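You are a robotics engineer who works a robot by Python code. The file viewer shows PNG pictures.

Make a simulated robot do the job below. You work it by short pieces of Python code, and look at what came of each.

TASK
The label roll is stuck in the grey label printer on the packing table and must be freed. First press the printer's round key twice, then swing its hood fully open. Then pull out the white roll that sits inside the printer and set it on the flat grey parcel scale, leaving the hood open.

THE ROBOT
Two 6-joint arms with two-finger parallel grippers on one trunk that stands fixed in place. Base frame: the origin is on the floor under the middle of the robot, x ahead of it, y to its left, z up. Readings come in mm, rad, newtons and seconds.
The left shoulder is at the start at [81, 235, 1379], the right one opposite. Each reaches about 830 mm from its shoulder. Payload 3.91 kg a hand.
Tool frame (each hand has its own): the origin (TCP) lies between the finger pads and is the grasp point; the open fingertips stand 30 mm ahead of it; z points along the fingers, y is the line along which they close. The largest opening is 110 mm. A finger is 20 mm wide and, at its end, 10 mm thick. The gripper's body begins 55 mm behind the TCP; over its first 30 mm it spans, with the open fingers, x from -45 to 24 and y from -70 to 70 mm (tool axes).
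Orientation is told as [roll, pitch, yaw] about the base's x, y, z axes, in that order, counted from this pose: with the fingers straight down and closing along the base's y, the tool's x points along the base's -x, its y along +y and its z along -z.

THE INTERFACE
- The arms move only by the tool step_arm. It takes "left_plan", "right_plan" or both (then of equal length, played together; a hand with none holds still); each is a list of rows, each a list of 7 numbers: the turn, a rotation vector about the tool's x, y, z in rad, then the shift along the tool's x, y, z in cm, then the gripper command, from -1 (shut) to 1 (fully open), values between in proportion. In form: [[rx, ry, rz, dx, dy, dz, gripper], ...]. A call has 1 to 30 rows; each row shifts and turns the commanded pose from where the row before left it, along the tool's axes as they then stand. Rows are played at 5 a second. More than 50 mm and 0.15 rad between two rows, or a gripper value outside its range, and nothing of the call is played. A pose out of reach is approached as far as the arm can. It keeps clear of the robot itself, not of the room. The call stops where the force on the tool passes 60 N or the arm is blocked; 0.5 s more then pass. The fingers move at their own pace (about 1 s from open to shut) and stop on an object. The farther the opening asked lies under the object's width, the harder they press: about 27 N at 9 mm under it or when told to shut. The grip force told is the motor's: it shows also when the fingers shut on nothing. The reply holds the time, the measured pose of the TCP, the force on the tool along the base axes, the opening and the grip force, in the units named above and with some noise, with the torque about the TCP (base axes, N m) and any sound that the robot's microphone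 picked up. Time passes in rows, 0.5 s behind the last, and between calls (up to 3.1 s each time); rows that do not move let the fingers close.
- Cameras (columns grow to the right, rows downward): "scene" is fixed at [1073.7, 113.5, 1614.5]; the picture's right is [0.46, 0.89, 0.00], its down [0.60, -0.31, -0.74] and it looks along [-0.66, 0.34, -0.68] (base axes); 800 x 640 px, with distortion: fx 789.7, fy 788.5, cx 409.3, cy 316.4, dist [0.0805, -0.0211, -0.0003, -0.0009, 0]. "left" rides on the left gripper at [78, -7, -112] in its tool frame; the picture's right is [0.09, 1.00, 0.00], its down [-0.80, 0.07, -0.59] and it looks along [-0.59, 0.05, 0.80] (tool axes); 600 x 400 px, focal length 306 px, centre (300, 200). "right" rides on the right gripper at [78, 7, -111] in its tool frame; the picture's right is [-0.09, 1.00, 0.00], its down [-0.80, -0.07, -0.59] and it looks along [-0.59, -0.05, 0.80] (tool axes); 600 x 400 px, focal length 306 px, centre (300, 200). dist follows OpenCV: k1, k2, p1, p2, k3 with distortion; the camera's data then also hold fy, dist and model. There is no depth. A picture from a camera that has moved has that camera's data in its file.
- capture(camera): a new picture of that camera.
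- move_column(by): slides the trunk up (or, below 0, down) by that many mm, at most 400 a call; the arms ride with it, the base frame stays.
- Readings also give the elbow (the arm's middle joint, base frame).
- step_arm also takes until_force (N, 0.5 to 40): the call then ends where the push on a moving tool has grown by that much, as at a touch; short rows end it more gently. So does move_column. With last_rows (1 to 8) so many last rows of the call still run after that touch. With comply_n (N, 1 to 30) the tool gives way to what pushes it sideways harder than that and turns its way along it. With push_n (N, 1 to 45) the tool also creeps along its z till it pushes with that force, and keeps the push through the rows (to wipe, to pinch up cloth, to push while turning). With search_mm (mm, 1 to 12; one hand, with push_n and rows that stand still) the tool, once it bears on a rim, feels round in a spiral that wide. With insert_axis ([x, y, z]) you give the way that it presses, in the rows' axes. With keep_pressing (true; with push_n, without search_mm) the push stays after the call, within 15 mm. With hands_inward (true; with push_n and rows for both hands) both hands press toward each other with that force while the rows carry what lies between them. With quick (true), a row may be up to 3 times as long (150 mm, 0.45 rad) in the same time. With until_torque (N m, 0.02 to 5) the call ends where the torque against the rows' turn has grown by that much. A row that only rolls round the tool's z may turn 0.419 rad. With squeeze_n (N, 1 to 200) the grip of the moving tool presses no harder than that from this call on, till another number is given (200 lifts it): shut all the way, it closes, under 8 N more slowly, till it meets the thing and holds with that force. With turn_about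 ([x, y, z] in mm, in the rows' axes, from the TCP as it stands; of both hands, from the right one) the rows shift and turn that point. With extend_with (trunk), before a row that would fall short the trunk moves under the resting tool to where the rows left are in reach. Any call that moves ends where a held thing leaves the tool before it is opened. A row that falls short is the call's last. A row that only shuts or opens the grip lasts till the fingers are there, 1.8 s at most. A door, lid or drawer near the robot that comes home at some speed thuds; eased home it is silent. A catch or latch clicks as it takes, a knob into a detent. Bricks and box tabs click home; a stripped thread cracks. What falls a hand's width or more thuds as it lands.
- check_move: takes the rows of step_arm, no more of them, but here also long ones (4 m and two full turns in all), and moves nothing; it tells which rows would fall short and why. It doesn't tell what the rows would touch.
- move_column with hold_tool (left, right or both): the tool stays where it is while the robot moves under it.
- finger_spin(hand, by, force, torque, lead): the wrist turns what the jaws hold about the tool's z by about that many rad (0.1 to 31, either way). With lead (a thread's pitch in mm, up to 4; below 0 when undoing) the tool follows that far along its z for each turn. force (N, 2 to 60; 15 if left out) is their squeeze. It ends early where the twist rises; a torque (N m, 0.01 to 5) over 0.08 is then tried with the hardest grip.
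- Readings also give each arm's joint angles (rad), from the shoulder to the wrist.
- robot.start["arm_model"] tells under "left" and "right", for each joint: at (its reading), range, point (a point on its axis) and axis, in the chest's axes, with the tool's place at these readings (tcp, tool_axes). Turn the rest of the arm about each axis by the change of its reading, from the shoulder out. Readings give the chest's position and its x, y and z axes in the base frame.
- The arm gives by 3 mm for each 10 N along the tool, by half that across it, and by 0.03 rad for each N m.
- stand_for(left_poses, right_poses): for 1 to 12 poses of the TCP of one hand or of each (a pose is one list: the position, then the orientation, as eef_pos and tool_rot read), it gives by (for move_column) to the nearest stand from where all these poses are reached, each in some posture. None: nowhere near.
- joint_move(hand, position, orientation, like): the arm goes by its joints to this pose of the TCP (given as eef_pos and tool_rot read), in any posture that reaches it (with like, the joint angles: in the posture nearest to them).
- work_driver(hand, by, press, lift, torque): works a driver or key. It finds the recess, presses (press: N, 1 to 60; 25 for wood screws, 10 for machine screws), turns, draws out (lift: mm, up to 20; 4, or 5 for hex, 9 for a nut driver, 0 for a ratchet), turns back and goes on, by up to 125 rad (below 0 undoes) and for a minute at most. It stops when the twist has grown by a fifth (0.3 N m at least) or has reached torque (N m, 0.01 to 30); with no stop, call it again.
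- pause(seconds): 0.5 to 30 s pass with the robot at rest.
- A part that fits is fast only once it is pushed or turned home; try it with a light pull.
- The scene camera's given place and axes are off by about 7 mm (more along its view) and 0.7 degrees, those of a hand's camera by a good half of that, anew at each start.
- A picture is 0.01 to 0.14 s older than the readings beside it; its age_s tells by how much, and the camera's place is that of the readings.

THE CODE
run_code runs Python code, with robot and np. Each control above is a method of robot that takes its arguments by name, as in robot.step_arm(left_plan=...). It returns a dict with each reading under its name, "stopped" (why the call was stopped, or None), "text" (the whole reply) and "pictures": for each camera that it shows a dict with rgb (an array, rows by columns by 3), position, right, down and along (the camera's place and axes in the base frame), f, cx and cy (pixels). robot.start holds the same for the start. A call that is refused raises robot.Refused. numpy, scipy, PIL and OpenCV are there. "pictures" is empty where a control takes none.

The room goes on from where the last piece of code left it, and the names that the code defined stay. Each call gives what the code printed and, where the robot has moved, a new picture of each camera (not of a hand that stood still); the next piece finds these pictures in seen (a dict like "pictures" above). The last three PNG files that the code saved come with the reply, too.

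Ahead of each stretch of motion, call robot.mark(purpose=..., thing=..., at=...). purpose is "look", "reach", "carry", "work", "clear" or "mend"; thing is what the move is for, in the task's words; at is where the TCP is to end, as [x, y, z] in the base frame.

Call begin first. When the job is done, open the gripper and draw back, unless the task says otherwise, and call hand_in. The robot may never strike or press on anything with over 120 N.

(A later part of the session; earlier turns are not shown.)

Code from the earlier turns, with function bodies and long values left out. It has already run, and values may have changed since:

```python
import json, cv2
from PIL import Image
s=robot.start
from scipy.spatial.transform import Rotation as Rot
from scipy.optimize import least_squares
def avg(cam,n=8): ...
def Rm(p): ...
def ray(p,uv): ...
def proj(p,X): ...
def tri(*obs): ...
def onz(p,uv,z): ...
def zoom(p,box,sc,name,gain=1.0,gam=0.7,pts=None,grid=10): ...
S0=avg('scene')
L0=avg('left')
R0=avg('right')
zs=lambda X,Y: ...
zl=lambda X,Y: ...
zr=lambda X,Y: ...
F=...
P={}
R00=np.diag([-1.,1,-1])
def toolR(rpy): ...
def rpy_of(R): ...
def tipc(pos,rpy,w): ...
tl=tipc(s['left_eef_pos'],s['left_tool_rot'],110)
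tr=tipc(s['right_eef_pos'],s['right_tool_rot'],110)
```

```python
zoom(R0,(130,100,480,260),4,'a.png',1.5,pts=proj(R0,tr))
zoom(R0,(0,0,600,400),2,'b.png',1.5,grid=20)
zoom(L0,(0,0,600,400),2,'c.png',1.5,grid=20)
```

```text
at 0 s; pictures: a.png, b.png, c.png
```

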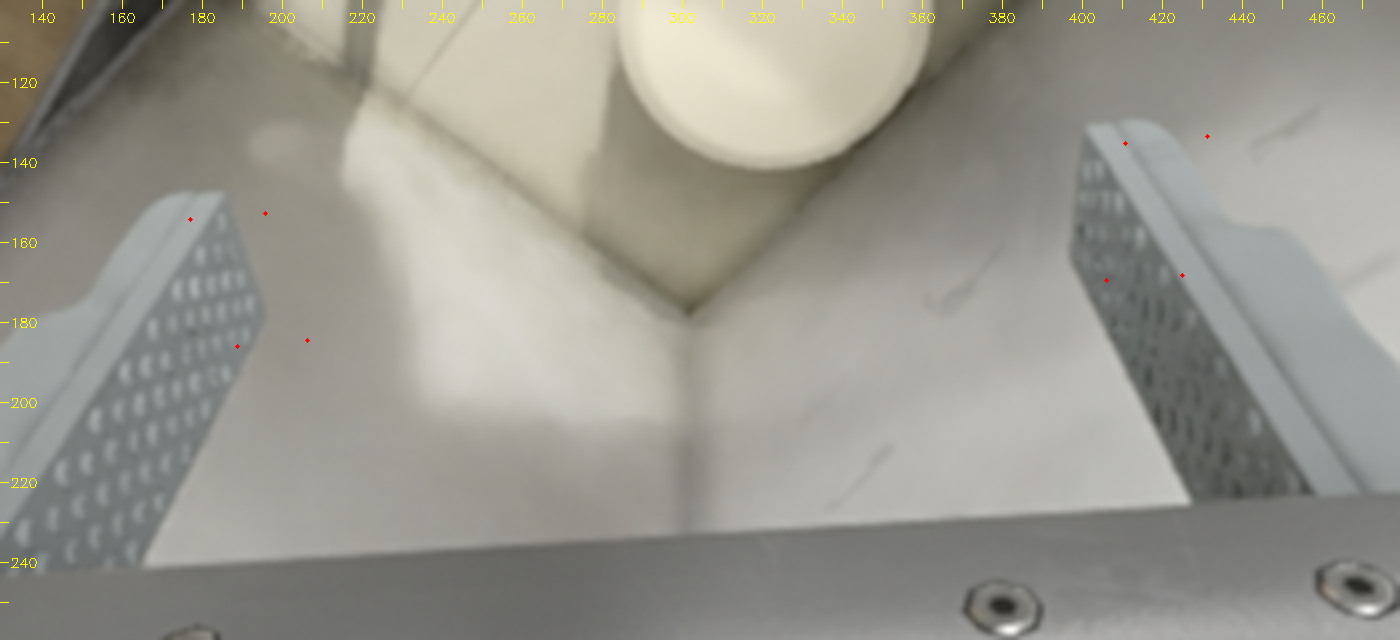

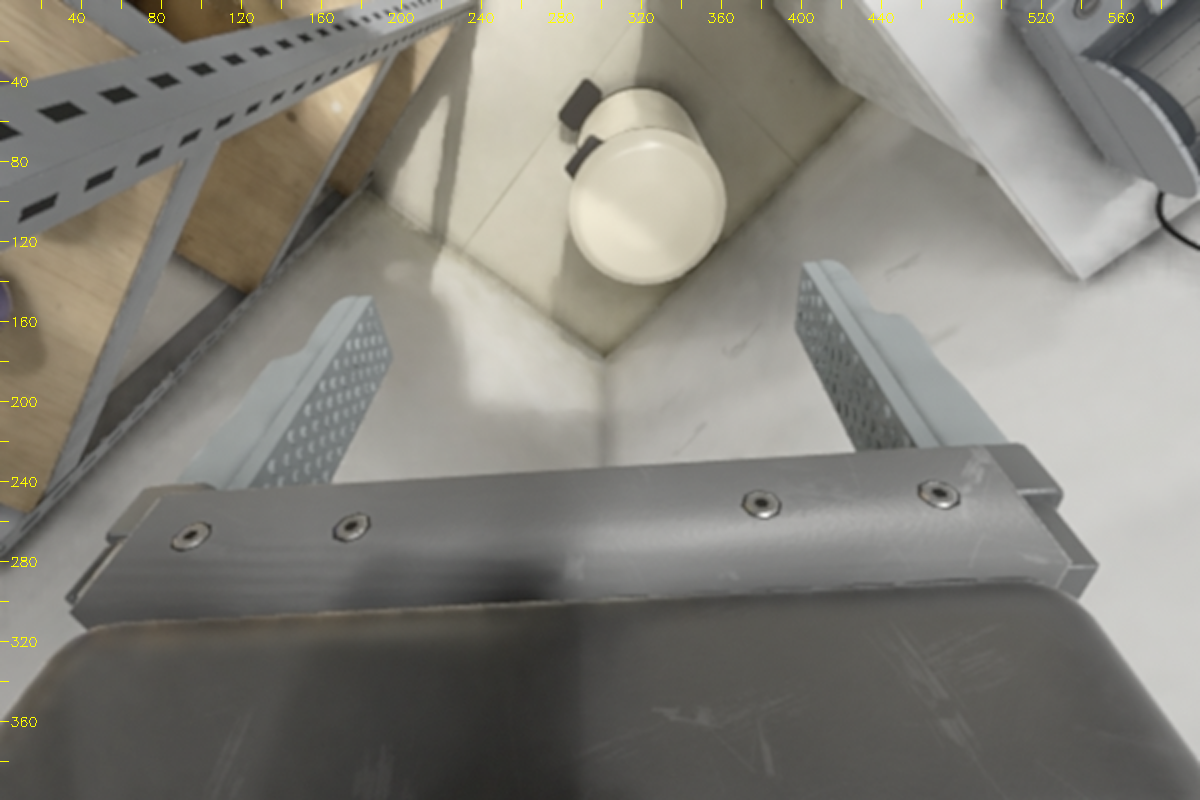

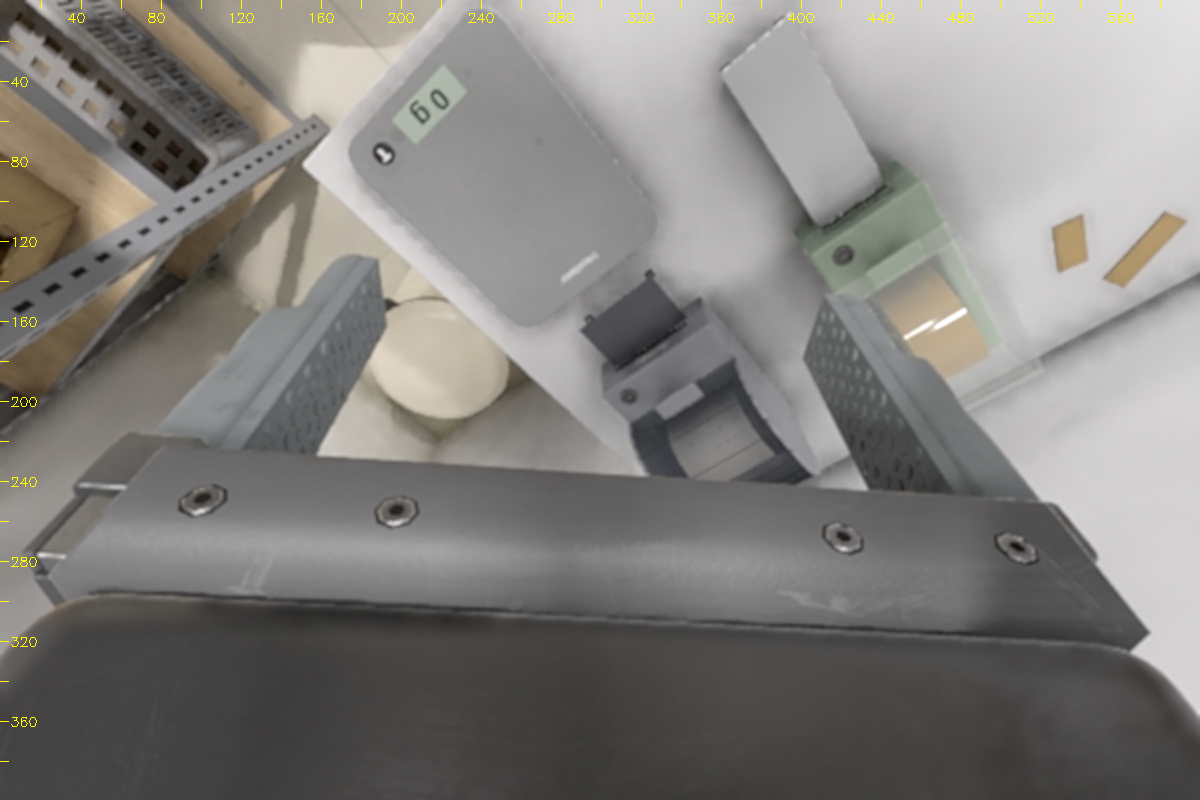

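```python
S0['cam']='scene';L0['cam']='left';R0['cam']='right'
TL0=(np.array(s['left_eef_pos']),toolR(s['left_tool_rot']));TR0=(np.array(s['right_eef_pos']),toolR(s['right_tool_rot']))
for p,T in((L0,TL0),(R0,TR0)): print(T[1].T@(p['position']-T[0]),Rm(p)@T[1])
z4=lambda X,Y:(130+X/4-.5,100+Y/4-.5)
z2=lambda X,Y:(X/2-.5,Y/2-.5)
za=lambda X,Y:(240+X/8-.5,40+Y/8-.5)
zb=lambda X,Y:(130+X/8-.5,230+Y/8-.5)
zsa=lambda X,Y:(190+X/5-.5,350+Y/5-.5)
zla=lambda X,Y:(140+X/6-.5,Y/6-.5)
zsc=lambda X,Y:(560+X/3-.5,240+Y/3-.5)
# tool-fixed observations: picture, tool pose, local point, uv
TO=[(L0,TL0,(10,-55,30),z4(235,120)),(L0,TL0,(-10,-55,30),z4(253,250)),(L0,TL0,(10,55,30),z4(1131,190)),(L0,TL0,(-10,55,30),z4(1086,317)),
(R0,TR0,(10,-55,30),z4(224,192)),(R0,TR0,(-10,-55,30),z4(267,316)),(R0,TR0,(10,55,30),z4(1086,126)),(R0,TR0,(-10,55,30),z4(1070,259)),
(S0,TL0,(-10,-55,30),za(317,939)),(S0,TL0,(-10,55,30),za(1052,756)),(S0,TL0,(10,55,30),za(996,695)),(S0,TR0,(-10,55,30),zb(388,977))]
SC=[(L0,TL0,(-1,0),z2(202,499)),(L0,TL0,(-1,1),z2(396,510)),(L0,TL0,(1,1),z2(843,537)),(L0,TL0,(1,0),z2(1016,546)),
(R0,TR0,(-1,0),z2(191,536)),(R0,TR0,(-1,1),z2(351,526)),(R0,TR0,(1,1),z2(761,503)),(R0,TR0,(1,0),z2(939,493))]
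F['disp1']=[(S0,zsa(282,398)),(L0,zla(334,360))]
F['disp2']=[(S0,zsa(363,419)),(L0,zla(408,434))]
F['spot']=[(S0,zsa(684,264)),(L0,zla(776,424))]
F['table_c_front']=[(S0,zsa(32,691)),(L0,zla(66,493))]
F['scale_btn']=[(S0,zsa(277,475)),(L0,zla(312,462))]
F['st1']=[(S0,zsc(248,179)),(L0,z2(1167,211))]
F['st2']=[(S0,zsc(291,172)),(L0,z2(1187,221))]
F['st3']=[(S0,zsc(349,259)),(L0,z2(1123,287))]
F['st4']=[(S0,zsc(306,266)),(L0,z2(1103,278))]
F['gtray1']=[(S0,(392,340)),(L0,z2(722,73))]
F.pop('gtray1')
def corr(p,C):
    c=C[p['cam']];q=dict(p);R=Rm(p)
    q['position']=p['position']+R.T@c[:3];R2=Rot.from_rotvec(c[3:]).as_matrix().T@R
    q['right'],q['down'],q['along']=R2;return q
flat=[['table_c_front','table_c_back','st1','st2','st3','st4'],['disp1','disp2','spot'],['deck_fr_near','deck_fr_far','hood_fr_near']]
def BA(verbose=True):
    keys=list(F)
    X0=np.concatenate([np.zeros(18),[20,45,25,-58],*[tri(*F[k])[0] for k in keys]])
    def res(x):
        C={'scene':x[0:6],'left':x[6:12],'right':x[12:18]};r=[]
        r+=list(x[0:3]/[4,4,7])+list(x[3:6]/0.008)
        for o in(6,12): r+=list(x[o:o+3]/[2.5,2.5,4])+list(x[o+3:o+6]/0.005)
        cache={}
        def cp(p):
            if id(p) not in cache: cache[id(p)]=corr(p,C)
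            return cache[id(p)]
        for p,T,l,uv in TO: r+=list((proj(cp(p),T[0]+T[1]@np.array(l))[0]-uv)/1.0)
        for p,T,(sg,i),uv in SC: r+=list((proj(cp(p),T[0]+T[1]@np.array([x[18],sg*x[19+i],x[21]]))[0]-uv)/1.0)
        PP={k:x[22+3*i:25+3*i] for i,k in enumerate(keys)}
        for k in keys:
            for p,uv in F[k]: r+=list((proj(cp(p),PP[k])[0]-uv)/0.7)
        for g in flat:
            z=np.array([PP[k][2] for k in g]);r+=list((z-z.mean())/1.0)
        return np.array(r)
    o=least_squares(res,X0,loss='soft_l1',x_scale='jac')
    x=o.x;C={'scene':x[0:6],'left':x[6:12],'right':x[12:18]}
    PP={k:x[22+3*i:25+3*i] for i,k in enumerate(keys)}
    if verbose:
        print(o.cost,x[18:22]);[print(k,v[:3],np.degrees(v[3:])) for k,v in C.items()]
        for p,T,l,uv in TO: print(p['cam'],l,proj(corr(p,C),T[0]+T[1]@np.array(l))[0]-uv)
        for k in keys: print(k,PP[k],[np.round(proj(corr(p,C),PP[k])[0]-uv,1).tolist() for p,uv in F[k]])
    return C,PP
C,P=BA()
```

```text
[  79.327   -8.042 -110.421] [[ 0.089  0.996  0.   ]
 [-0.802  0.071 -0.593]
 [-0.591  0.052  0.805]]
[  79.824    5.8   -112.041] [[-0.089  0.996  0.002]
 [-0.8   -0.071 -0.596]
 [-0.594 -0.054  0.803]]
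27.876911144671606 [ 22.982  45.324  24.89  -62.592]
scene [ 2.019  6.798 -9.065] [-0.552  0.135 -0.383]
left [0.235 3.646 4.49 ] [-0.093  0.179 -0.066]
right [5.106 2.737 0.163] [ 0.049  0.047 -0.156]
left (10, -55, 30) [ 0.257 -2.436]
left (-10, -55, 30) [0.561 1.36 ]
left (10, 55, 30) [-0.345 -1.133]
left (-10, 55, 30) [-0.523  0.714]
right (10, -55, 30) [ 0.253 -0.11 ]
right (-10, -55, 30) [0.556 1.263]
right (10, 55, 30) [-0.3   -0.594]
right (-10, 55, 30) [-0.341  0.909]
scene (-10, -55, 30) [ 0.951 -1.269]
scene (-10, 55, 30) [-0.9   -0.872]
scene (10, 55, 30) [-1.145 -1.188]
scene (-10, 55, 30) [0.103 1.763]
key [597.223 439.877 808.611] [[-0.2, 0.3], [0.0, 0.2], [0.3, -0.2]]
tab_fr_near [591.333 462.715 830.117] [[-0.1, 0.1], [0.2, 0.1]]
tab_fr_far [561.405 493.067 828.145] [[0.1, -0.0], [-0.1, -0.1]]
tab_bk_near [604.006 474.356 831.461] [[-0.2, 0.4], [-0.0, 0.2], [0.3, -0.2]]
tab_bk_far [572.971 505.318 829.321] [[0.0, -0.0], [-0.0, -0.0]]
tray_near [547.682 387.964 773.506] [[0.0, -0.0], [-0.0, -0.0]]
tray_far [487.405 447.736 775.24 ] [[-0.2, 0.1], [0.3, 0.1]]
deck_fr_near [599.405 415.529 805.004] [[0.3, -0.2], [-0.3, 0.2], [-0.2, -0.2]]
deck_fr_far [512.1   501.698 804.407] [[0.2, -0.7], [-0.6, 0.3]]
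hood_fr_near [629.999 444.896 806.056] [[-0.1, 1.2], [0.5, -0.3], [0.1, -0.2]]
table_c_front [424.882 142.21  746.46 ] [[-0.1, -0.1], [0.0, 0.1]]
table_c_back [854.983 565.602 746.056] [[-1.5, 3.4], [0.1, -1.5]]
green_key [438.694 598.867 806.575] [[-0.2, 0.1], [0.2, 0.1]]
scale_btn [403.667 218.011 767.031] [[0.4, 0.0], [-0.5, -0.1]]
disp1 [377.741 227.079 765.576] [[-0.0, 0.0], [0.0, 0.0]]
disp2 [394.553 244.416 765.522] [[0.1, -0.0], [-0.2, -0.0]]
spot [382.817 342.566 765.608] [[0.0, 0.0], [-0.0, -0.0]]
st1 [393.87  897.903 746.91 ] [[0.2, 0.1], [-0.1, -0.3]]
st2 [400.599 921.629 747.099] [[0.1, 0.5], [0.1, -0.4]]
st3 [467.786 903.847 746.785] [[-0.0, 0.2], [0.1, -0.1]]
st4 [461.462 880.305 746.511] [[-0.2, 0.1], [0.3, 0.3]]
at 0 s; pictures: none, as the robot has not moved
```

```python
Sc,Lc,Rc=corr(S0,C),corr(L0,C),corr(R0,C)
a=onz(Sc,zs(458,603),805.5);b=onz(Sc,zs(1062,777),805.5);print(a,b,np.degrees(np.arctan2(*(b-a)[1::-1])))
a=onz(Rc,zr(622,240),805.5);b=onz(Rc,zr(868,620),805.5);print(a,b,np.degrees(np.arctan2(*(b-a)[1::-1])))
ang=np.radians(44.8)
U=np.array([np.cos(ang),np.sin(ang),0]);V=np.array([-np.sin(ang),np.cos(ang),0]);Z=np.array([0,0,1.])
O=(P['deck_fr_near']+P['deck_fr_far'])/2;O[2]=0
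B=np.array([U,V,Z])
loc=lambda X:B@(np.array(X)-O)
wor=lambda *l:O+B.T@np.array(l,float).ravel()
for k in P: print(k,loc(P[k]))
def onv(p,uv,v):
    o,d=ray(p,uv);t=(v-(o-O)@V)/(d@V);return loc(o+t*d)
print('near profile')
for q in [(458,600),(466,550),(490,520),(555,497),(620,495),(700,503),(780,523),(900,558),(1000,606),(1060,660),(1084,720),(1075,765),(1062,777),(1025,900),(285,700)]: print(q,onv(Sc,zs(*q),-62))
print('far profile')
for q in [(578,190),(600,145),(650,112),(725,103),(885,130),(1040,182),(1120,235),(1146,300)]: print(q,onv(Sc,zs(*q),62))
print('right cam near profile')
for q in [(615,200),(700,235),(790,292),(900,410),(980,520),(1035,640),(1030,685),(990,692),(920,675),(868,620)]: print(q,onv(Rc,zr(*q),-62))
print('left cam far profile')
for q in [(690,480),(790,690),(880,810),(965,893),(978,870),(905,690)]: print(q,onv(Lc,zl(*q),62))
print('wall', [loc(onz(Sc,zsc(*q),746.5)) for q in [(437,10),(395,500),(350,1150)]])
```

```text
[629.042 445.63  805.5  ] [732.601 546.985 805.5  ] 44.38381277730273
[638.277 449.444 805.5  ] [725.015 536.262 805.5  ] 45.02636688520281
key [ 16.224 -42.517 808.611]
tab_fr_near [ 28.137 -22.161 830.117]
tab_fr_far [ 28.288  20.464 828.145]
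tab_bk_near [ 45.332 -22.83  831.461]
tab_bk_far [ 45.127  21.007 829.321]
tray_near [-55.508 -44.444 773.506]
tray_far [-56.162  40.441 775.24 ]
deck_fr_near [  0.616 -61.331 805.004]
deck_fr_far [ -0.616  61.331 804.407]
hood_fr_near [ 43.017 -62.05  806.056]
table_c_front [-315.811 -132.295  746.46 ]
table_c_back [ 287.713 -134.933  746.056]
green_key [ 15.766 182.003 806.575]
scale_btn [-277.452  -63.56   767.031]
disp1 [-289.459  -38.858  765.576]
disp2 [-265.313  -38.402  765.522]
spot [-204.481   39.512  765.608]
st1 [194.672 425.775 746.91 ]
st2 [216.164 437.869 747.099]
st3 [251.308 377.909 746.785]
st4 [230.233 365.66  746.511]
near profile
(458, 600) [ 42.951 -62.    808.363]
(466, 550) [ 43.491 -62.    829.012]
(490, 520) [ 48.315 -62.    843.13 ]
(555, 497) [ 62.668 -62.    858.478]
(620, 495) [ 77.334 -62.    865.725]
(700, 503) [ 95.422 -62.    870.692]
(780, 523) [113.717 -62.    871.276]
(900, 558) [141.008 -62.    870.378]
(1000, 606) [164.486 -62.    862.928]
(1060, 660) [180.046 -62.    849.35 ]
(1084, 720) [188.724 -62.    829.662]
(1075, 765) [189.715 -62.    811.671]
(1062, 777) [187.746 -62.    805.634]
(1025, 900) [187.786 -62.    752.052]
(285, 700) [  1.887 -62.    745.765]
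far profile
(578, 190) [ 42.641  62.    821.833]
(600, 145) [ 46.7    62.    841.197]
(650, 112) [ 58.091  62.    858.147]
(725, 103) [ 76.256  62.    868.153]
(885, 130) [115.945  62.    872.453]
(1040, 182) [154.88   62.    867.388]
(1120, 235) [176.406  62.    855.462]
(1146, 300) [186.58  62.   834.16]
right cam near profile
(615, 200) [ 43.763 -62.    805.097]
(700, 235) [ 48.808 -62.    828.97 ]
(790, 292) [ 60.125 -62.    848.289]
(900, 410) [ 89.318 -62.    861.383]
(980, 520) [119.45 -62.   866.25]
(1035, 640) [158.752 -62.    860.683]
(1030, 685) [179.114 -62.    849.057]
(990, 692) [190.137 -62.    831.847]
(920, 675) [196.566 -62.    806.723]
(868, 620) [180.275 -62.    799.104]
left cam far profile
(690, 480) [ 42.6    62.    809.283]
(790, 690) [ 65.042  62.    876.289]
(880, 810) [104.476  62.    885.278]
(965, 893) [156.235  62.    872.53 ]
(978, 870) [182.148  62.    842.085]
(905, 690) [186.572  62.    756.09 ]
wall [array([282.557, 614.495, 746.5  ]), array([284.765, 214.708, 746.5  ]), array([ 287.667, -119.995,  746.5  ])]
at 0 s; pictures: none, as the robot has not moved
```

```python
far=[(Sc,zs(*q)) for q in [(690,300),(745,267),(810,258),(880,270),(950,300),(1005,360),(1025,410)]]+[(Lc,zl(*q)) for q in [(690,645),(725,712),(775,775),(822,820)]]
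near=[(Lc,zl(*q)) for q in [(447,750),(465,800),(515,895)]]+[(Rc,zr(*q)) for q in [(835,247),(890,280),(995,380),(1035,465)]]
def rs(x):
    r=[]
    for L,v in((far,x[3]),(near,x[4])):
        for p,uv in L:
            q=onv(p,uv,v);r.append(np.hypot(q[0]-x[0],q[2]-x[1])-x[2])
    return r
o=least_squares(rs,[115,810,42,38,-38]);print(o.x,np.round(o.fun,1))
def onu(p,uv,u):
    o,d=ray(p,uv);t=(u-(o-O)@U)/(d@U);return loc(o+t*d)
print('socket',[onu(Sc,zsc(*q),292) for q in[(567,455),(562,640),(495,793)]])
print('plug',[onu(Sc,zsc(*q),283) for q in[(513,548),(510,615),(475,683)]])
print('shelf post foot',onz(Lc,z2(320,125),0),onz(Rc,z2(470,8),0),onz(Rc,z2(370,180),0),onz(Lc,z2(215,262),0))
print('post up',[onz(Lc,z2(5,325),z) for z in(800,900,1000)])
print('scale',[loc(onz(Lc,zla(*q),765.6)) for q in[(205,455),(600,25),(1130,660),(745,982),(400,220),(880,320),(950,870),(480,770)]])
```

```text
[119.562 804.687  43.457  36.84  -41.232] [ 1.   1.2  1.8  1.6  1.9  0.1  1.5  1.6  3.6 -3.1 -3.2 -1.6 -3.1  0.7 -0.5 -0.8 -1.3 -1.6]
socket [array([ 292.   ,    6.222, 1004.642]), array([ 292.   ,  -74.392, 1002.894]), array([292.   , -80.373, 926.397])]
plug [array([283.   , -14.811, 975.877]), array([283.   , -44.611, 975.317]), array([283.   , -39.853, 931.273])]
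shelf post foot [ 580.986 -138.891    0.   ] [ 600.906 -144.386    0.   ] [ 885.234 -421.032    0.   ] [ 893.554 -422.691    0.   ]
post up [array([ 574.967, -126.36 ,  800.   ]), array([508.78 , -21.501, 900.   ]), array([ 442.593,   83.358, 1000.   ])]
scale [array([-296.272,  -84.499,  765.6  ]), array([-296.797,   68.438,  765.6  ]), array([-92.527,  74.27 , 765.6  ]), array([-86.077, -84.09 , 765.6  ]), array([-299.903,   -0.275,  765.6  ]), array([-205.954,   77.614,  765.6  ]), array([-74.515,  -7.97 , 765.6  ]), array([-188.846,  -95.263,  765.6  ])]
at 0 s; pictures: none, as the robot has not moved
```

```python
AM=s['arm_model']['left']
chestA=np.array(s['chest axes']).T
def fk(q,chest):
    pts=np.array(AM['point'],float);ax=np.array(AM['axis'],float)
    R=np.eye(3);t=np.zeros(3);out=[]
    for i in range(7):
        out.append(R@pts[i]+t)
        if i==2: continue
        Ri=Rot.from_rotvec(ax[i]/np.linalg.norm(ax[i])*(q[i]-AM['at'][i])).as_matrix()
        t=t+R@(pts[i]-Ri@pts[i]);R=R@Ri
    p=R@np.array(AM['tcp'])+t;Rt=R@np.array(AM['tool_axes']).T
    return chest+chestA@p,chestA@Rt,np.array([chest+chestA@o for o in out])
rng=np.array(AM['range']);idx=[0,1,3,4,5,6]
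def ik(p,R,chest,q0):
    def f(x):
        q=np.zeros(7);q[idx]=x;pp,RR,_=fk(q,chest)
        return np.r_[pp-p,200*Rot.from_matrix(RR@R.T).as_rotvec()]
    o=least_squares(f,np.clip(np.array(q0)[idx],rng[idx,0]+1e-3,rng[idx,1]-1e-3),bounds=(rng[idx,0],rng[idx,1]))
    q=np.zeros(7);q[idx]=o.x;return q,np.linalg.norm(o.fun)
def Rfam(a,phi=0):
    a=np.radians(a);z=np.cos(a)*U-np.sin(a)*Z;x=V;y=np.cross(z,x)
    return np.array([x,y,z]).T@Rot.from_rotvec([0,-np.radians(phi),0]).as_matrix()
print(B@Rfam(90,30))
ch0=np.array(s['chest position'])
print(fk(s['left_joint angles'],ch0)[0])
def Rset(yaw,el):
    yaw=np.radians(yaw);el=np.radians(el);h=np.cos(yaw)*U+np.sin(yaw)*V
    z=np.cos(el)*h-np.sin(el)*Z;x=np.sin(el)*h+np.cos(el)*Z
    return np.array([x,np.cross(z,x),z]).T
poses=[('key90',wor(16,-42,808),Rfam(90)),('key70',wor(16,-42,808),Rfam(70)),('tab45',wor(36,0,828),Rfam(45)),('tab',wor(36,0,828),Rfam(20)),('mid',wor(110,0,935),Rfam(35)),('end',wor(235,0,950),Rfam(65)),('roll',wor(122,0,780),Rfam(75,0)),('rollt',wor(122,0,780),Rfam(75,28)),('set-90',wor(-180,-30,800),Rset(-90,28)),('set-60',wor(-170,-30,800),Rset(-60,28)),('set-30',wor(-160,-20,800),Rset(-30,28))]
for dz in(-150,-200,-250,-300):
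    q=s['left_joint angles'];print(dz)
    for n,p,R in poses:
        q,e=ik(p-30*R[:,2],R,ch0+[0,0,dz],q);print('  ',n,q,round(e,1),loc(fk(q,ch0+[0,0,dz])[2][3]).round())
```

```text
[[ 0.     1.     0.   ]
 [ 0.866 -0.    -0.5  ]
 [-0.5    0.    -0.866]]
[ 323.325  384.862 1175.418]
-150
   key90 [ 0.656  0.534  0.     0.983  0.474 -1.693 -0.92 ] 0.0 [-220.  126. 1010.]
   key70 [ 0.464  0.466  0.     1.344  0.21  -1.567 -0.807] 0.0 [-266.  156.  962.]
   tab45 [ 0.244  0.452  0.     1.587 -0.125 -1.291 -0.711] 0.0 [-314.  209.  929.]
   tab [ 0.123  0.298  0.     1.53  -0.744 -0.895 -0.412] 0.0 [-377.  204.  899.]
   mid [ 0.391  0.595  0.     1.56  -0.104 -1.286 -0.728] 0.0 [-256.  205.  972.]
   end [ 1.212  0.713  0.     0.123  0.249 -1.039 -1.25 ] 10.8 [-150.   77. 1190.]
   roll [ 1.022  0.58   0.     0.035  0.348 -0.983 -1.223] 12.1 [-173.   65. 1114.]
   rollt [ 0.893  0.708  0.     0.035  1.153 -0.963 -1.824] 14.5 [-167.  124. 1098.]
   set-90 [-0.334  0.713  0.     2.174  0.708 -0.806 -3.002] 140.1 [-399.  401.  975.]
   set-60 [-0.339  0.413  0.     2.047  0.359 -0.657 -3.002] 57.2 [-471.  347.  922.]
   set-30 [-0.336  0.104  0.     2.    -0.224 -0.627 -2.761] 0.0 [-543.  272.  894.]
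-200
   key90 [ 0.679  0.576  0.     1.095  0.514 -1.824 -0.88 ] 0.0 [-210.  132.  972.]
   key70 [ 0.5    0.513  0.     1.444  0.255 -1.703 -0.792] 0.0 [-250.  158.  925.]
   tab45 [ 0.28   0.51   0.     1.697 -0.063 -1.435 -0.729] 0.0 [-295.  213.  892.]
   tab [ 0.135  0.341  0.     1.679 -0.629 -1.021 -0.537] 0.0 [-364.  211.  855.]
   mid [ 0.444  0.655  0.     1.634 -0.037 -1.408 -0.755] 0.0 [-236.  207.  941.]
   end [ 1.292  0.739  0.     0.123  0.223 -1.128 -1.265] 6.7 [-147.   76. 1168.]
   roll [ 1.099  0.614  0.     0.035  0.328 -1.108 -1.233] 25.6 [-165.   62. 1092.]
   rollt [ 0.967  0.753  0.     0.035  1.095 -1.083 -1.778] 29.6 [-156.  125. 1075.]
   set-90 [-0.352  0.867  0.     2.253  0.78  -0.739 -3.002] 114.6 [-370.  426.  964.]
   set-60 [-0.336  0.542  0.     2.161  0.467 -0.717 -3.002] 35.7 [-439.  372.  892.]
   set-30 [-0.318  0.134  0.     2.16  -0.176 -0.805 -2.79 ] 0.0 [-531.  276.  844.]
-250
   key90 [ 0.721  0.617  0.     1.173  0.556 -1.94  -0.844] 0.0 [-198.  134.  939.]
   key70 [ 0.553  0.561  0.     1.518  0.305 -1.828 -0.776] 0.0 [-232.  158.  893.]
   tab45 [ 0.333  0.573  0.     1.784  0.003 -1.572 -0.738] 0.0 [-271.  215.  860.]
   tab [ 0.168  0.393  0.     1.804 -0.534 -1.155 -0.63 ] 0.0 [-345.  215.  814.]
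   mid [ 0.513  0.714  0.     1.684  0.027 -1.52  -0.779] 0.0 [-215.  205.  915.]
   end [ 1.374  0.762  0.     0.123  0.192 -1.207 -1.278] 5.5 [-146.   75. 1146.]
   roll [ 1.179  0.646  0.     0.035  0.305 -1.224 -1.243] 35.9 [-158.   61. 1071.]
   rollt [ 1.046  0.795  0.     0.035  1.033 -1.197 -1.732] 41.4 [-148.  125. 1054.]
   set-90 [-0.368  1.033  0.     2.302  0.848 -0.63  -3.002] 88.6 [-340.  444.  960.]
   set-60 [-0.319  0.652  0.     2.239  0.539 -0.735 -3.002] 10.6 [-409.  388.  861.]
   set-30 [-0.271  0.183  0.     2.306 -0.142 -1.001 -2.786] 0.0 [-507.  277.  792.]
-300
   key90 [ 0.768  0.664  0.     1.223  0.616 -2.007 -0.814] 8.4 [-185.  137.  909.]
   key70 [ 0.621  0.609  0.     1.567  0.357 -1.942 -0.76 ] 0.0 [-213.  154.  865.]
   tab45 [ 0.402  0.64   0.     1.848  0.074 -1.701 -0.74 ] 0.0 [-246.  213.  832.]
   tab [ 0.22   0.454  0.     1.906 -0.449 -1.295 -0.699] 0.0 [-319.  215.  777.]
   mid [ 0.596  0.768  0.     1.71   0.086 -1.621 -0.805] 0.0 [-195.  200.  892.]
   end [ 1.456  0.782  0.     0.123  0.157 -1.275 -1.291] 7.2 [-147.   75. 1123.]
   roll [ 1.26   0.676  0.     0.035  0.277 -1.331 -1.252] 43.0 [-153.   59. 1050.]
   rollt [ 1.132  0.833  0.     0.035  0.969 -1.301 -1.688] 50.1 [-142.  124. 1033.]
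   set-90 [-0.383  1.225  0.     2.324  0.936 -0.481 -3.002] 63.5 [-308.  453.  968.]
   set-60 [-0.284  0.792  0.     2.333  0.545 -0.783 -2.863] 0.0 [-370.  402.  840.]
   set-30 [-0.189  0.257  0.     2.436 -0.106 -1.218 -2.755] 0.0 [-468.  275.  743.]
at 0 s; pictures: none, as the robot has not moved
```

```python
from scipy.spatial.transform import Slerp
last=s
def pose(r=None):
    r=r or last;return np.array(r['left_eef_pos'],float),toolR(r['left_tool_rot'])
gw=lambda w:float(np.clip(w/55.-1,-1,1))
def rows_of(seq,start=None):
    p,R=start or pose();rows=[]
    for p2,R2,g in seq:
        rows.append([*map(float,Rot.from_matrix(R.T@R2).as_rotvec()),*map(float,R.T@(p2-p)/10),float(g)]);p,R=p2,R2
    return rows
def line(a,b,g,step=30,rstep=0.1,n=None,ease=False):
    (p,R),(p2,R2)=a,b;rv=Rot.from_matrix(R.T@R2).as_rotvec()
    n=n or int(max(1,np.ceil(max(np.linalg.norm(p2-p)/step,np.linalg.norm(rv)/rstep))))
    ts=np.arange(1,n+1)/n
    if ease: ts=0.5*ts+0.5*(3*ts**2-2*ts**3)
    return [(p+(p2-p)*t,R@Rot.from_rotvec(rv*t).as_matrix(),g) for t in ts]
def rep(r):
    global last;last=r;p,R=pose(r)
    print('t',r['time'],'stopped',r['stopped'],'| tcp',loc(p).round(1),'tip',loc(p+30*R[:,2]).round(1),'z',(B@R[:,2]).round(3),'x',(B@R[:,0]).round(3),'F',(B@np.array(r['left_contact_force'])).round(1),'T',r['left_torque'],'w',r['left_gripper_width'],r['left_grip_force'],'q',r['left_joint angles'],'chest',r['chest position'])
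    for l in r['text'].split('\n'):
        if not l.startswith(('left_','right_','time','chest','trunk')) or 'mean' in l: print('  >',l)
def go(seq,**k):
    r=robot.step_arm(left_plan=rows_of(seq),**k);rep(r);return r
Rk=Rfam(70);pk=wor(14,-42.5,808.6+45)-30*Rk[:,2]
robot.mark(purpose='reach',thing="the printer's round key",at=pk.tolist())
rep(robot.move_column(by=-170))
seq=line(pose(),(pk,Rk),-1,step=30,rstep=0.09,ease=True)
print(robot.check_move(left_plan=rows_of(seq))['text'])
r=go(seq);print(loc(pk),list(r['pictures']))
```

```text
t 2.6 stopped None | tcp [-211.9  109.9 1004.4] tip [-211.9  109.9  974.4] z [-0.002 -0.001 -1.   ] x [-0.711  0.703  0.001] F [-0.1 -0.4 -0.7] T [-0.02, 0.02, -0.01] w 110.1 0.1 q [0.082, 1.367, 0.0, 2.365, 1.48, -1.77, 0.815] chest [5.0, 3.0, 1209.3]
left hand would fall short: row 3, 4, 5, 6 (row 3: joint 5 at its end (1 is at the shoulder); short by 34.0 mm and 0.087 rad; another posture of the arm reaches the last pose; with extend_with the robot looks for a place from which the rows are in reach)
t 4.6 stopped None | tcp [-178.8   88.8  984.4] tip [-177.3   89.   954.4] z [ 0.051  0.006 -0.999] x [-0.624  0.781 -0.027] F [-0.2 -0.8 -0.1] T [0.0, -0.01, 0.01] w 0.1 19.7 q [0.185, 1.112, 0.0, 2.265, 1.267, -2.0, 0.588] chest [5.4, 3.0, 1209.2]
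  > left hand out of reach, approached as far as the arm can: row 3 (row 3: joint 5 at its end (1 is at the shoulder); short by 31.0 mm and 0.087 rad)
  > left joints allow a turn about the tool's z of: [3.491, -2.443]
[  3.739 -42.5   881.791] []
at 5 s; pictures: scene, right, left
```

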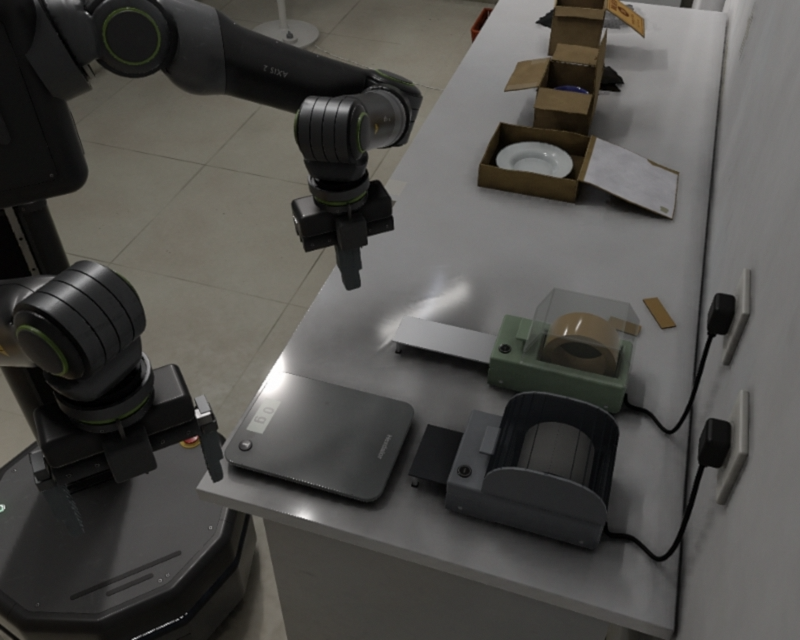

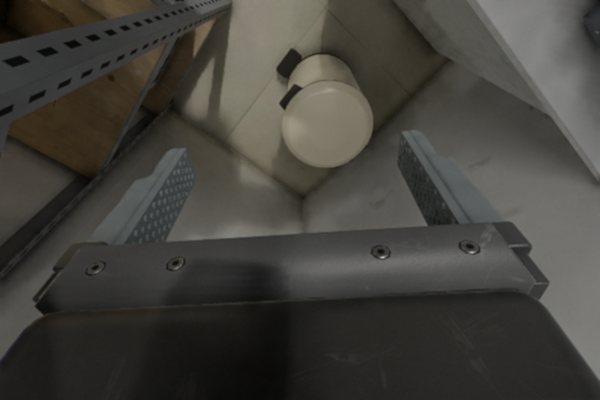

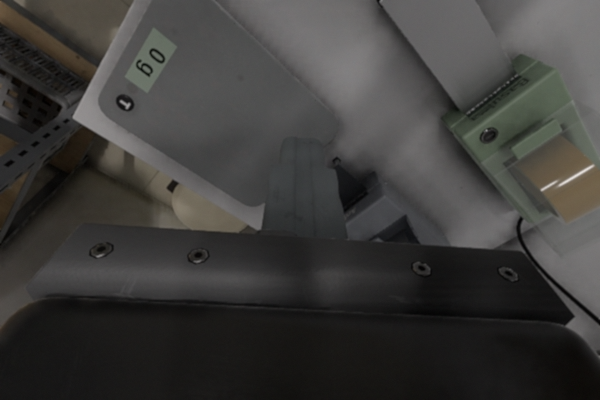

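```python
def ikpath(seq,q=None,chest=None,show=True):
    q=np.array(q if q is not None else last['left_joint angles']);ch=np.array(chest if chest is not None else last['chest position']);out=[]
    for p,R,g in seq:
        q0=q.copy();q0[3]=max(q0[3],0.9)
        q,e=ik(p,R,ch,q0);out.append(q)
        if show: print(loc(p).round(),q.round(2),round(e,1),'elbow',loc(fk(q,ch)[2][3]).round())
    return np.array(out)
ch=np.array(last['chest position']);q0=np.array(last['left_joint angles'])
q1,e=ik(pk,Rk,ch,[0.46,0.47,0,1.34,0.21,-1.57,-0.8])
p0,R0_=pose();off=p0-fk(q0,ch)[0]
n=12;seq=[]
for t in np.arange(1,n+1)/n:
    t=0.5*t+0.5*(3*t*t-2*t**3)
    q=q0+(q1-q0)*t;q[5]+=0.05*np.sin(np.pi*t)
    p,R,_=fk(q,ch);seq.append((p+off*(1-t),Rot.from_matrix(R).as_matrix(),-1))
seq[-1]=(pk,Rk,-1)
ikpath(seq)
print([ (B@R[:,2]).round(2).tolist() for p,R,g in seq])
print(np.round(rows_of(seq),2))
print(robot.check_move(left_plan=rows_of(seq))['text'])
```

```text
[-165.   78.  982.] [ 0.2   1.08  0.    2.21  1.2  -1.97  0.5 ] 0.0 elbow [-231.  344. 1052.]
[-146.   65.  978.] [ 0.22  1.04  0.    2.15  1.14 -1.94  0.4 ] 0.0 elbow [-230.  333. 1042.]
[-124.   50.  973.] [ 0.25  0.99  0.    2.09  1.06 -1.91  0.29] 0.0 elbow [-230.  320. 1030.]
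[-100.   35.  966.] [ 0.28  0.94  0.    2.02  0.97 -1.88  0.17] 0.0 elbow [-230.  303. 1018.]
[-76.  21. 958.] [ 0.31  0.88  0.    1.94  0.87 -1.84  0.03] 0.0 elbow [-230.  285. 1006.]
[-53.   9. 949.] [ 0.35  0.82  0.    1.86  0.77 -1.81 -0.11] 0.0 elbow [-231.  265.  995.]
[-34.  -2. 937.] [ 0.38  0.76  0.    1.78  0.66 -1.79 -0.25] 0.0 elbow [-233.  244.  985.]
[-20. -12. 924.] [ 0.41  0.7   0.    1.7   0.57 -1.77 -0.38] 0.0 elbow [-235.  223.  977.]
[ -9. -21. 911.] [ 0.44  0.65  0.    1.63  0.47 -1.76 -0.51] 0.0 elbow [-238.  203.  971.]
[ -2. -30. 899.] [ 0.47  0.6   0.    1.57  0.39 -1.75 -0.62] 0.0 elbow [-241.  185.  966.]
[  2. -37. 889.] [ 0.49  0.56  0.    1.52  0.32 -1.75 -0.71] 0.0 elbow [-244.  170.  962.]
[  4. -43. 882.] [ 0.51  0.53  0.    1.48  0.27 -1.74 -0.78] 0.0 elbow [-246.  158.  960.]
[[0.08, -0.03, -1.0], [0.11, -0.07, -0.99], [0.14, -0.11, -0.98], [0.19, -0.15, -0.97], [0.23, -0.16, -0.96], [0.26, -0.17, -0.95], [0.3, -0.15, -0.94], [0.32, -0.13, -0.94], [0.33, -0.09, -0.94], [0.34, -0.06, -0.94], [0.34, -0.03, -0.94], [0.34, 0.0, -0.94]]
[[ 0.   -0.04  0.02 -1.72  0.42  0.35 -1.  ]
 [ 0.   -0.05  0.03 -2.18  0.66  0.57 -1.  ]
 [-0.01 -0.06  0.04 -2.41  0.93  0.83 -1.  ]
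 [-0.02 -0.05  0.05 -2.39  1.15  1.13 -1.  ]
 [-0.03 -0.04  0.06 -2.15  1.28  1.42 -1.  ]
 [-0.03 -0.02  0.07 -1.78  1.24  1.66 -1.  ]
 [-0.03  0.    0.07 -1.39  1.03  1.79 -1.  ]
 [-0.03  0.02  0.08 -1.06  0.71  1.79 -1.  ]
 [-0.02  0.03  0.08 -0.85  0.37  1.66 -1.  ]
 [-0.01  0.03  0.08 -0.74  0.1   1.43 -1.  ]
 [-0.01  0.03  0.07 -0.65 -0.06  1.12 -1.  ]
 [-0.    0.03  0.06 -0.54 -0.11  0.79 -1.  ]]
every row is in reach
at 5 s; pictures: scene
```

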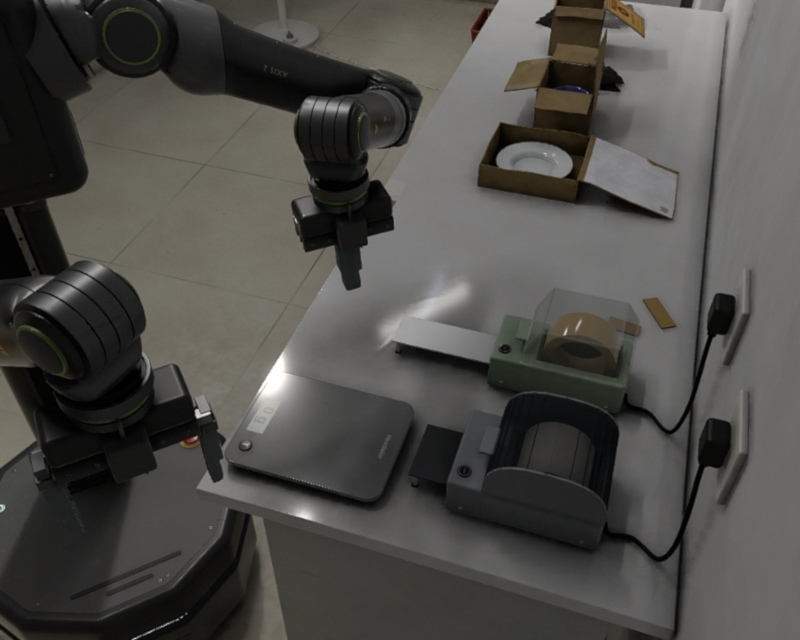

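```python
def snap(n=6):
    a=avg('scene',n);a['cam']='scene';b=avg('left',n);b['cam']='left';return a,b
S1,L1=snap();T1=pose()
def jpath(p1,R1,n,g,seed=None,bump=None):
    ch=np.array(last['chest position']);q0=np.array(last['left_joint angles'])
    p0,R0_=pose();pf,Rf,_=fk(q0,ch);off=p0-pf;ro=Rot.from_matrix(R0_@Rf.T).as_rotvec()
    q1,e=ik(p1,R1,ch,seed if seed is not None else q0);assert e<1,e
    seq=[]
    for t in np.arange(1,n+1)/n:
        t=0.5*t+0.5*(3*t*t-2*t**3)
        q=q0+(q1-q0)*t
        if bump is not None: q=q+np.array(bump)*np.sin(np.pi*t)
        p,R,_=fk(q,ch);seq.append((p+off*(1-t),(Rot.from_rotvec(ro*(1-t))*Rot.from_matrix(R)).as_matrix(),g))
    seq[-1]=(p1,R1,g);return seq
def go(seq,**k):
    rows=rows_of(seq);t=robot.check_move(left_plan=rows)['text']
    assert 'every row is in reach' in t,t
    r=robot.step_arm(left_plan=rows,**k);rep(r);return r
pk=wor(14,-43,808.6+55)-30*Rk[:,2]
robot.mark(purpose='reach',thing="the printer's round key",at=pk.tolist())
r=go(jpath(pk,Rk,11,-1,q1,[0,0,0,0,0,0.05,0]));print(loc(pk))
S2,L2=snap();T2=pose()
zoom(L2,(150,0,600,260),3,'a.png',1.8,pts=proj(corr(L2,C),[P[k] for k in P]))
zoom(S2,(390,370,660,570),5,'b.png',1.8)
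```

```text
t 7.2 stopped None | tcp [  3.1 -44.7 891.9] tip [ 13.3 -44.5 863.7] z [ 0.341  0.005 -0.94 ] x [0.006 1.    0.008] F [-0.3  0.4  0.5] T [0.0, 0.0, 0.0] w 0.1 20.1 q [0.513, 0.534, 0.0, 1.524, 0.274, -1.791, -0.78] chest [5.9, 1.7, 1208.9]
  > left joints allow a turn about the tool's z of: [2.094, -3.665]
[  3.739 -43.    891.791]
at 7 s; pictures: scene, left, a.png, b.png
```

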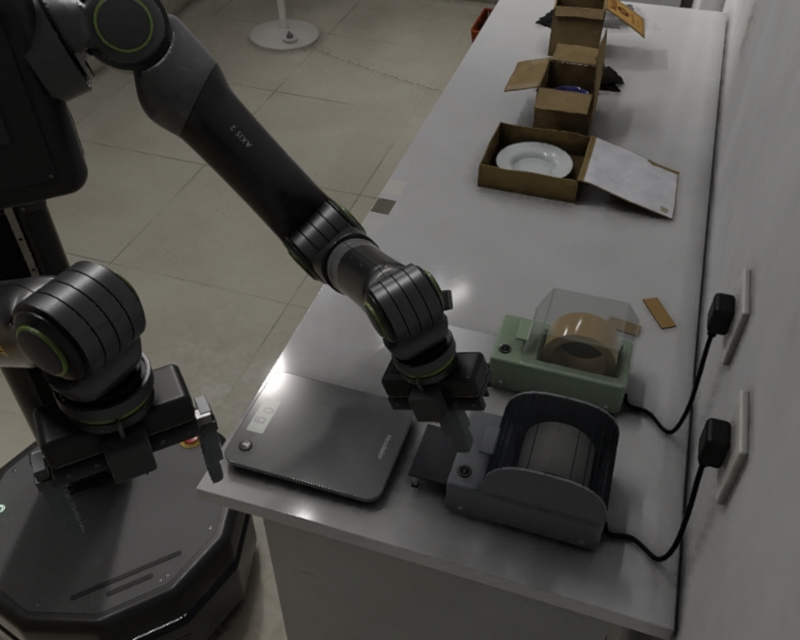

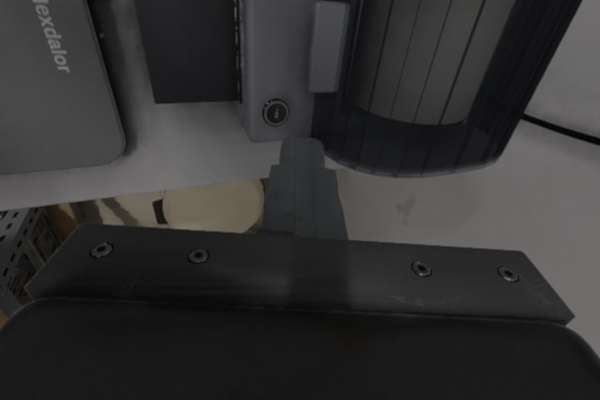

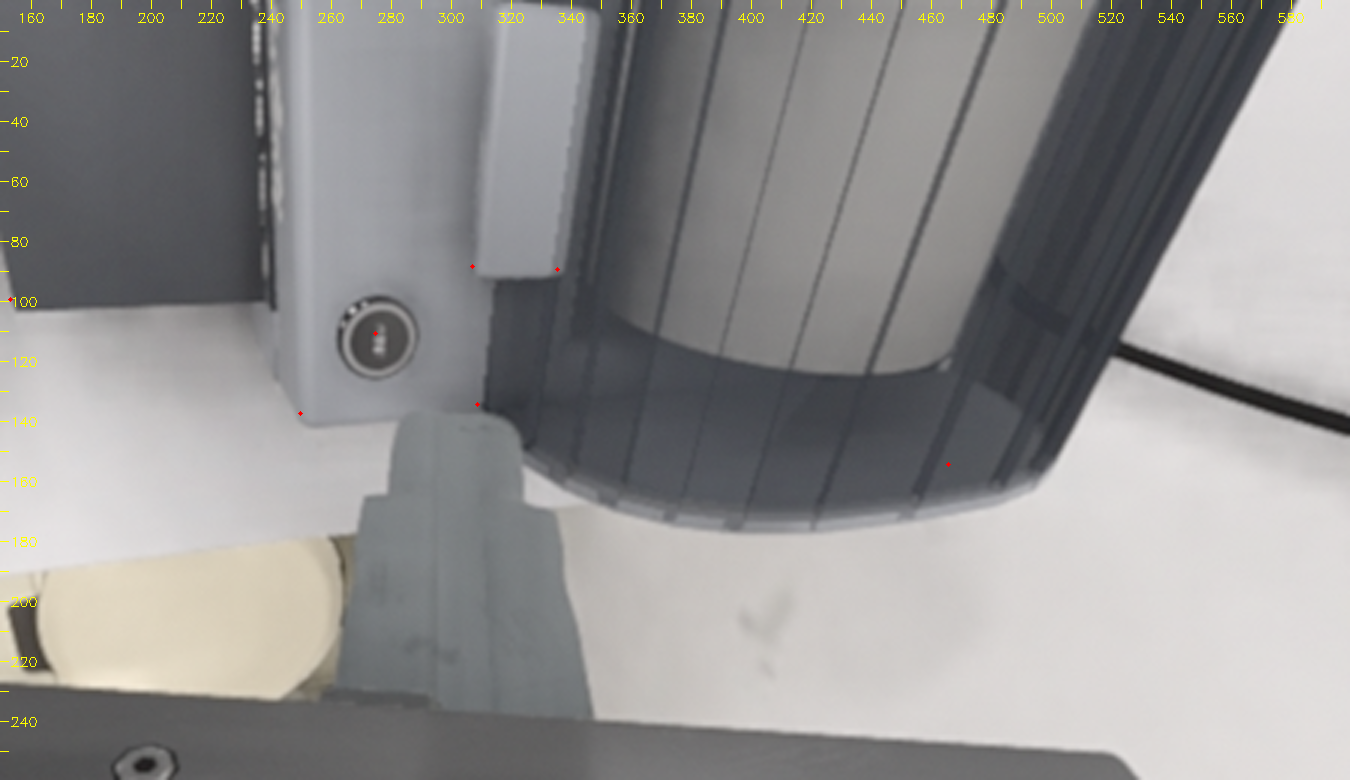

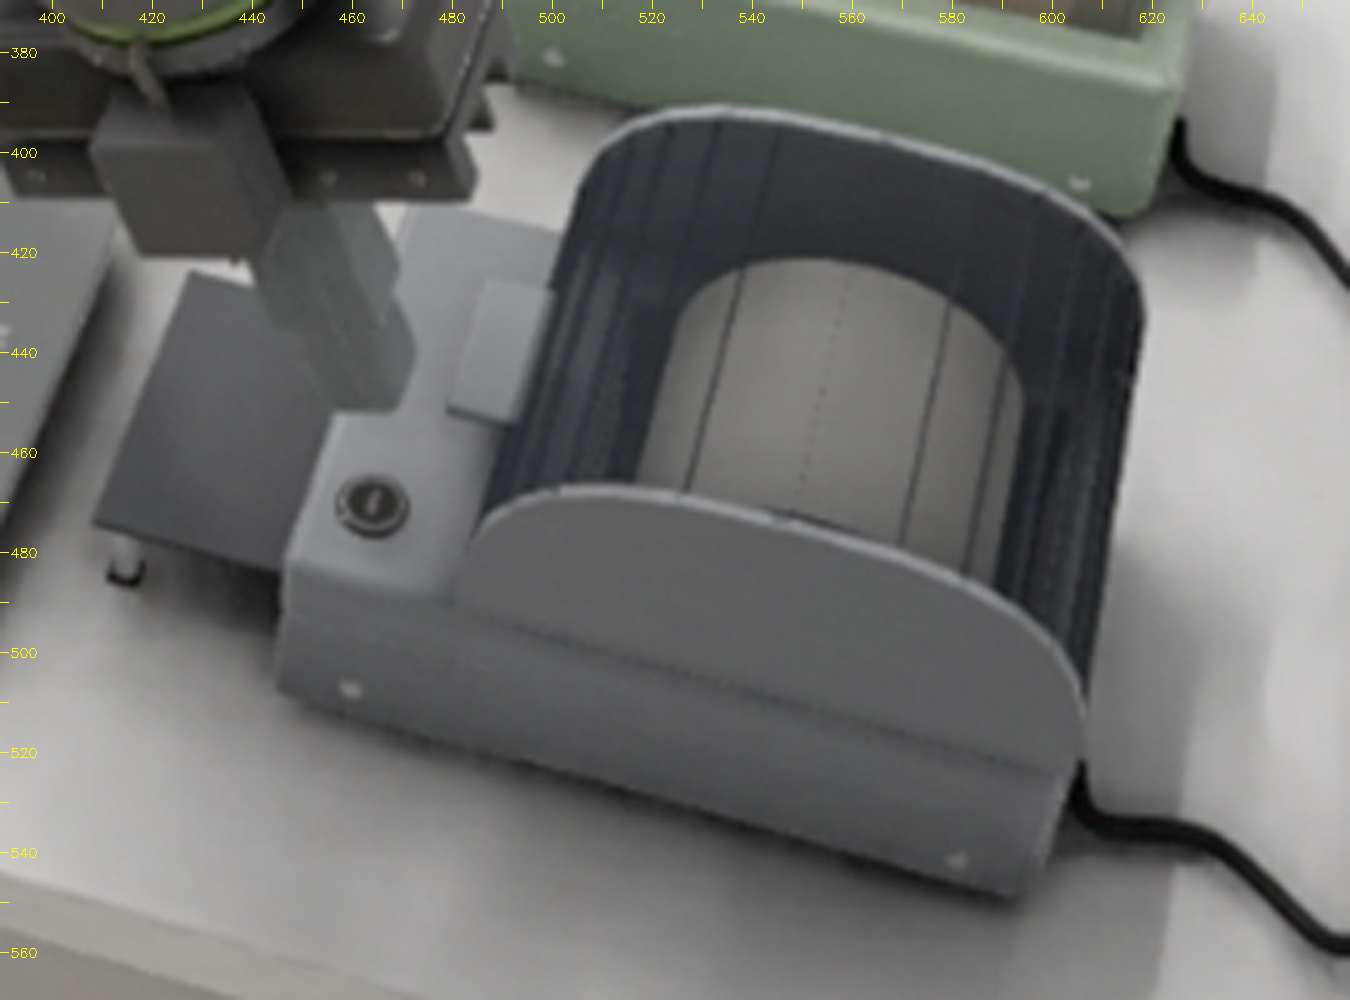

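```python
z3=lambda X,Y:(150+X/3-.5,Y/3-.5)
F['key'].append((L2,z3(378,340)))
F['tab_fr_near'].append((L2,z3(477,278)))
F['tab_bk_near'].append((L2,z3(560,278)))
F['tab_fr_far'].append((L2,z3(497,2)))
F['tab_bk_far'].append((L2,z3(601,8)))
F['tray_near'].append((L2,z3(15,311)))
F['deck_fr_near'].append((L2,z3(303,426)))
C,P=BA(False)
for k in P: print(k,loc(P[k]),[np.round(proj(corr(p,C),P[k])[0]-uv,1).tolist() for p,uv in F[k]])
print(C)
tc=tipc(T2[0],rpy_of(T2[1]),0)
zoom(L2,(235,70,355,190),9,'a.png',1.8,pts=proj(corr(L2,C),tc))
zoom(S2,(420,400,520,500),10,'b.png',1.8,pts=proj(corr(S2,C),tc))
```

```text
key [ 16.321 -43.635 810.23 ] [[-0.1, 0.4], [0.1, -0.1], [0.3, -0.3], [0.0, 0.1]]
tab_fr_near [ 28.174 -23.8   832.413] [[-0.1, 0.1], [0.1, 0.2], [-0.0, -0.1]]
tab_fr_far [ 28.144  19.094 829.859] [[-0.0, -0.0], [-0.2, -0.2], [0.1, 0.0]]
tab_bk_near [ 45.152 -24.124 833.145] [[-0.2, 0.5], [-0.1, -0.0], [0.3, -0.3], [0.1, 0.0]]
tab_bk_far [ 45.681  19.418 831.891] [[0.5, -0.2], [0.1, 0.4], [-0.3, 0.0]]
tray_near [-55.16  -46.202 776.208] [[0.0, 0.0], [-0.2, 0.3], [-0.0, -0.1]]
tray_far [-55.903  38.939 777.268] [[-0.2, 0.1], [0.3, 0.1]]
deck_fr_near [  0.484 -63.104 807.752] [[0.1, -0.2], [-0.6, 0.4], [-0.3, 0.1], [0.0, -0.2]]
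deck_fr_far [ -0.574  59.734 806.781] [[0.2, -0.9], [-0.7, 0.4]]
hood_fr_near [ 42.868 -63.457 808.485] [[-0.2, 1.0], [0.4, -0.3], [0.2, -0.1]]
table_c_front [-315.012 -133.11   748.585] [[-0.1, -0.2], [0.0, 0.2]]
table_c_back [ 286.885 -135.997  748.214] [[-1.7, 3.2], [0.2, -1.6]]
green_key [ 15.873 180.165 808.327] [[-0.1, 0.1], [0.2, 0.1]]
scale_btn [-276.742  -64.504  768.916] [[0.4, 0.0], [-0.5, -0.1]]
disp1 [-288.696  -39.835  767.429] [[-0.0, -0.0], [0.0, 0.0]]
disp2 [-264.608  -39.417  767.387] [[0.2, -0.0], [-0.2, -0.0]]
spot [-203.856   38.234  767.472] [[0.1, 0.0], [-0.1, -0.1]]
st1 [194.29  422.431 749.071] [[0.1, 0.2], [-0.1, -0.3]]
st2 [215.73  434.438 749.25 ] [[0.1, 0.6], [0.1, -0.3]]
st3 [250.776 374.786 748.967] [[-0.0, 0.2], [0.1, -0.1]]
st4 [229.764 362.615 748.688] [[-0.2, 0.1], [0.3, 0.3]]
{'scene': array([ 1.785,  6.049, -8.357, -0.01 ,  0.002, -0.006]), 'left': array([ 0.488,  3.018,  4.337, -0.006,  0.001, -0.001]), 'right': array([ 4.977,  2.216,  0.057, -0.002,  0.001, -0.002])}
at 7 s; pictures: a.png, b.png
```

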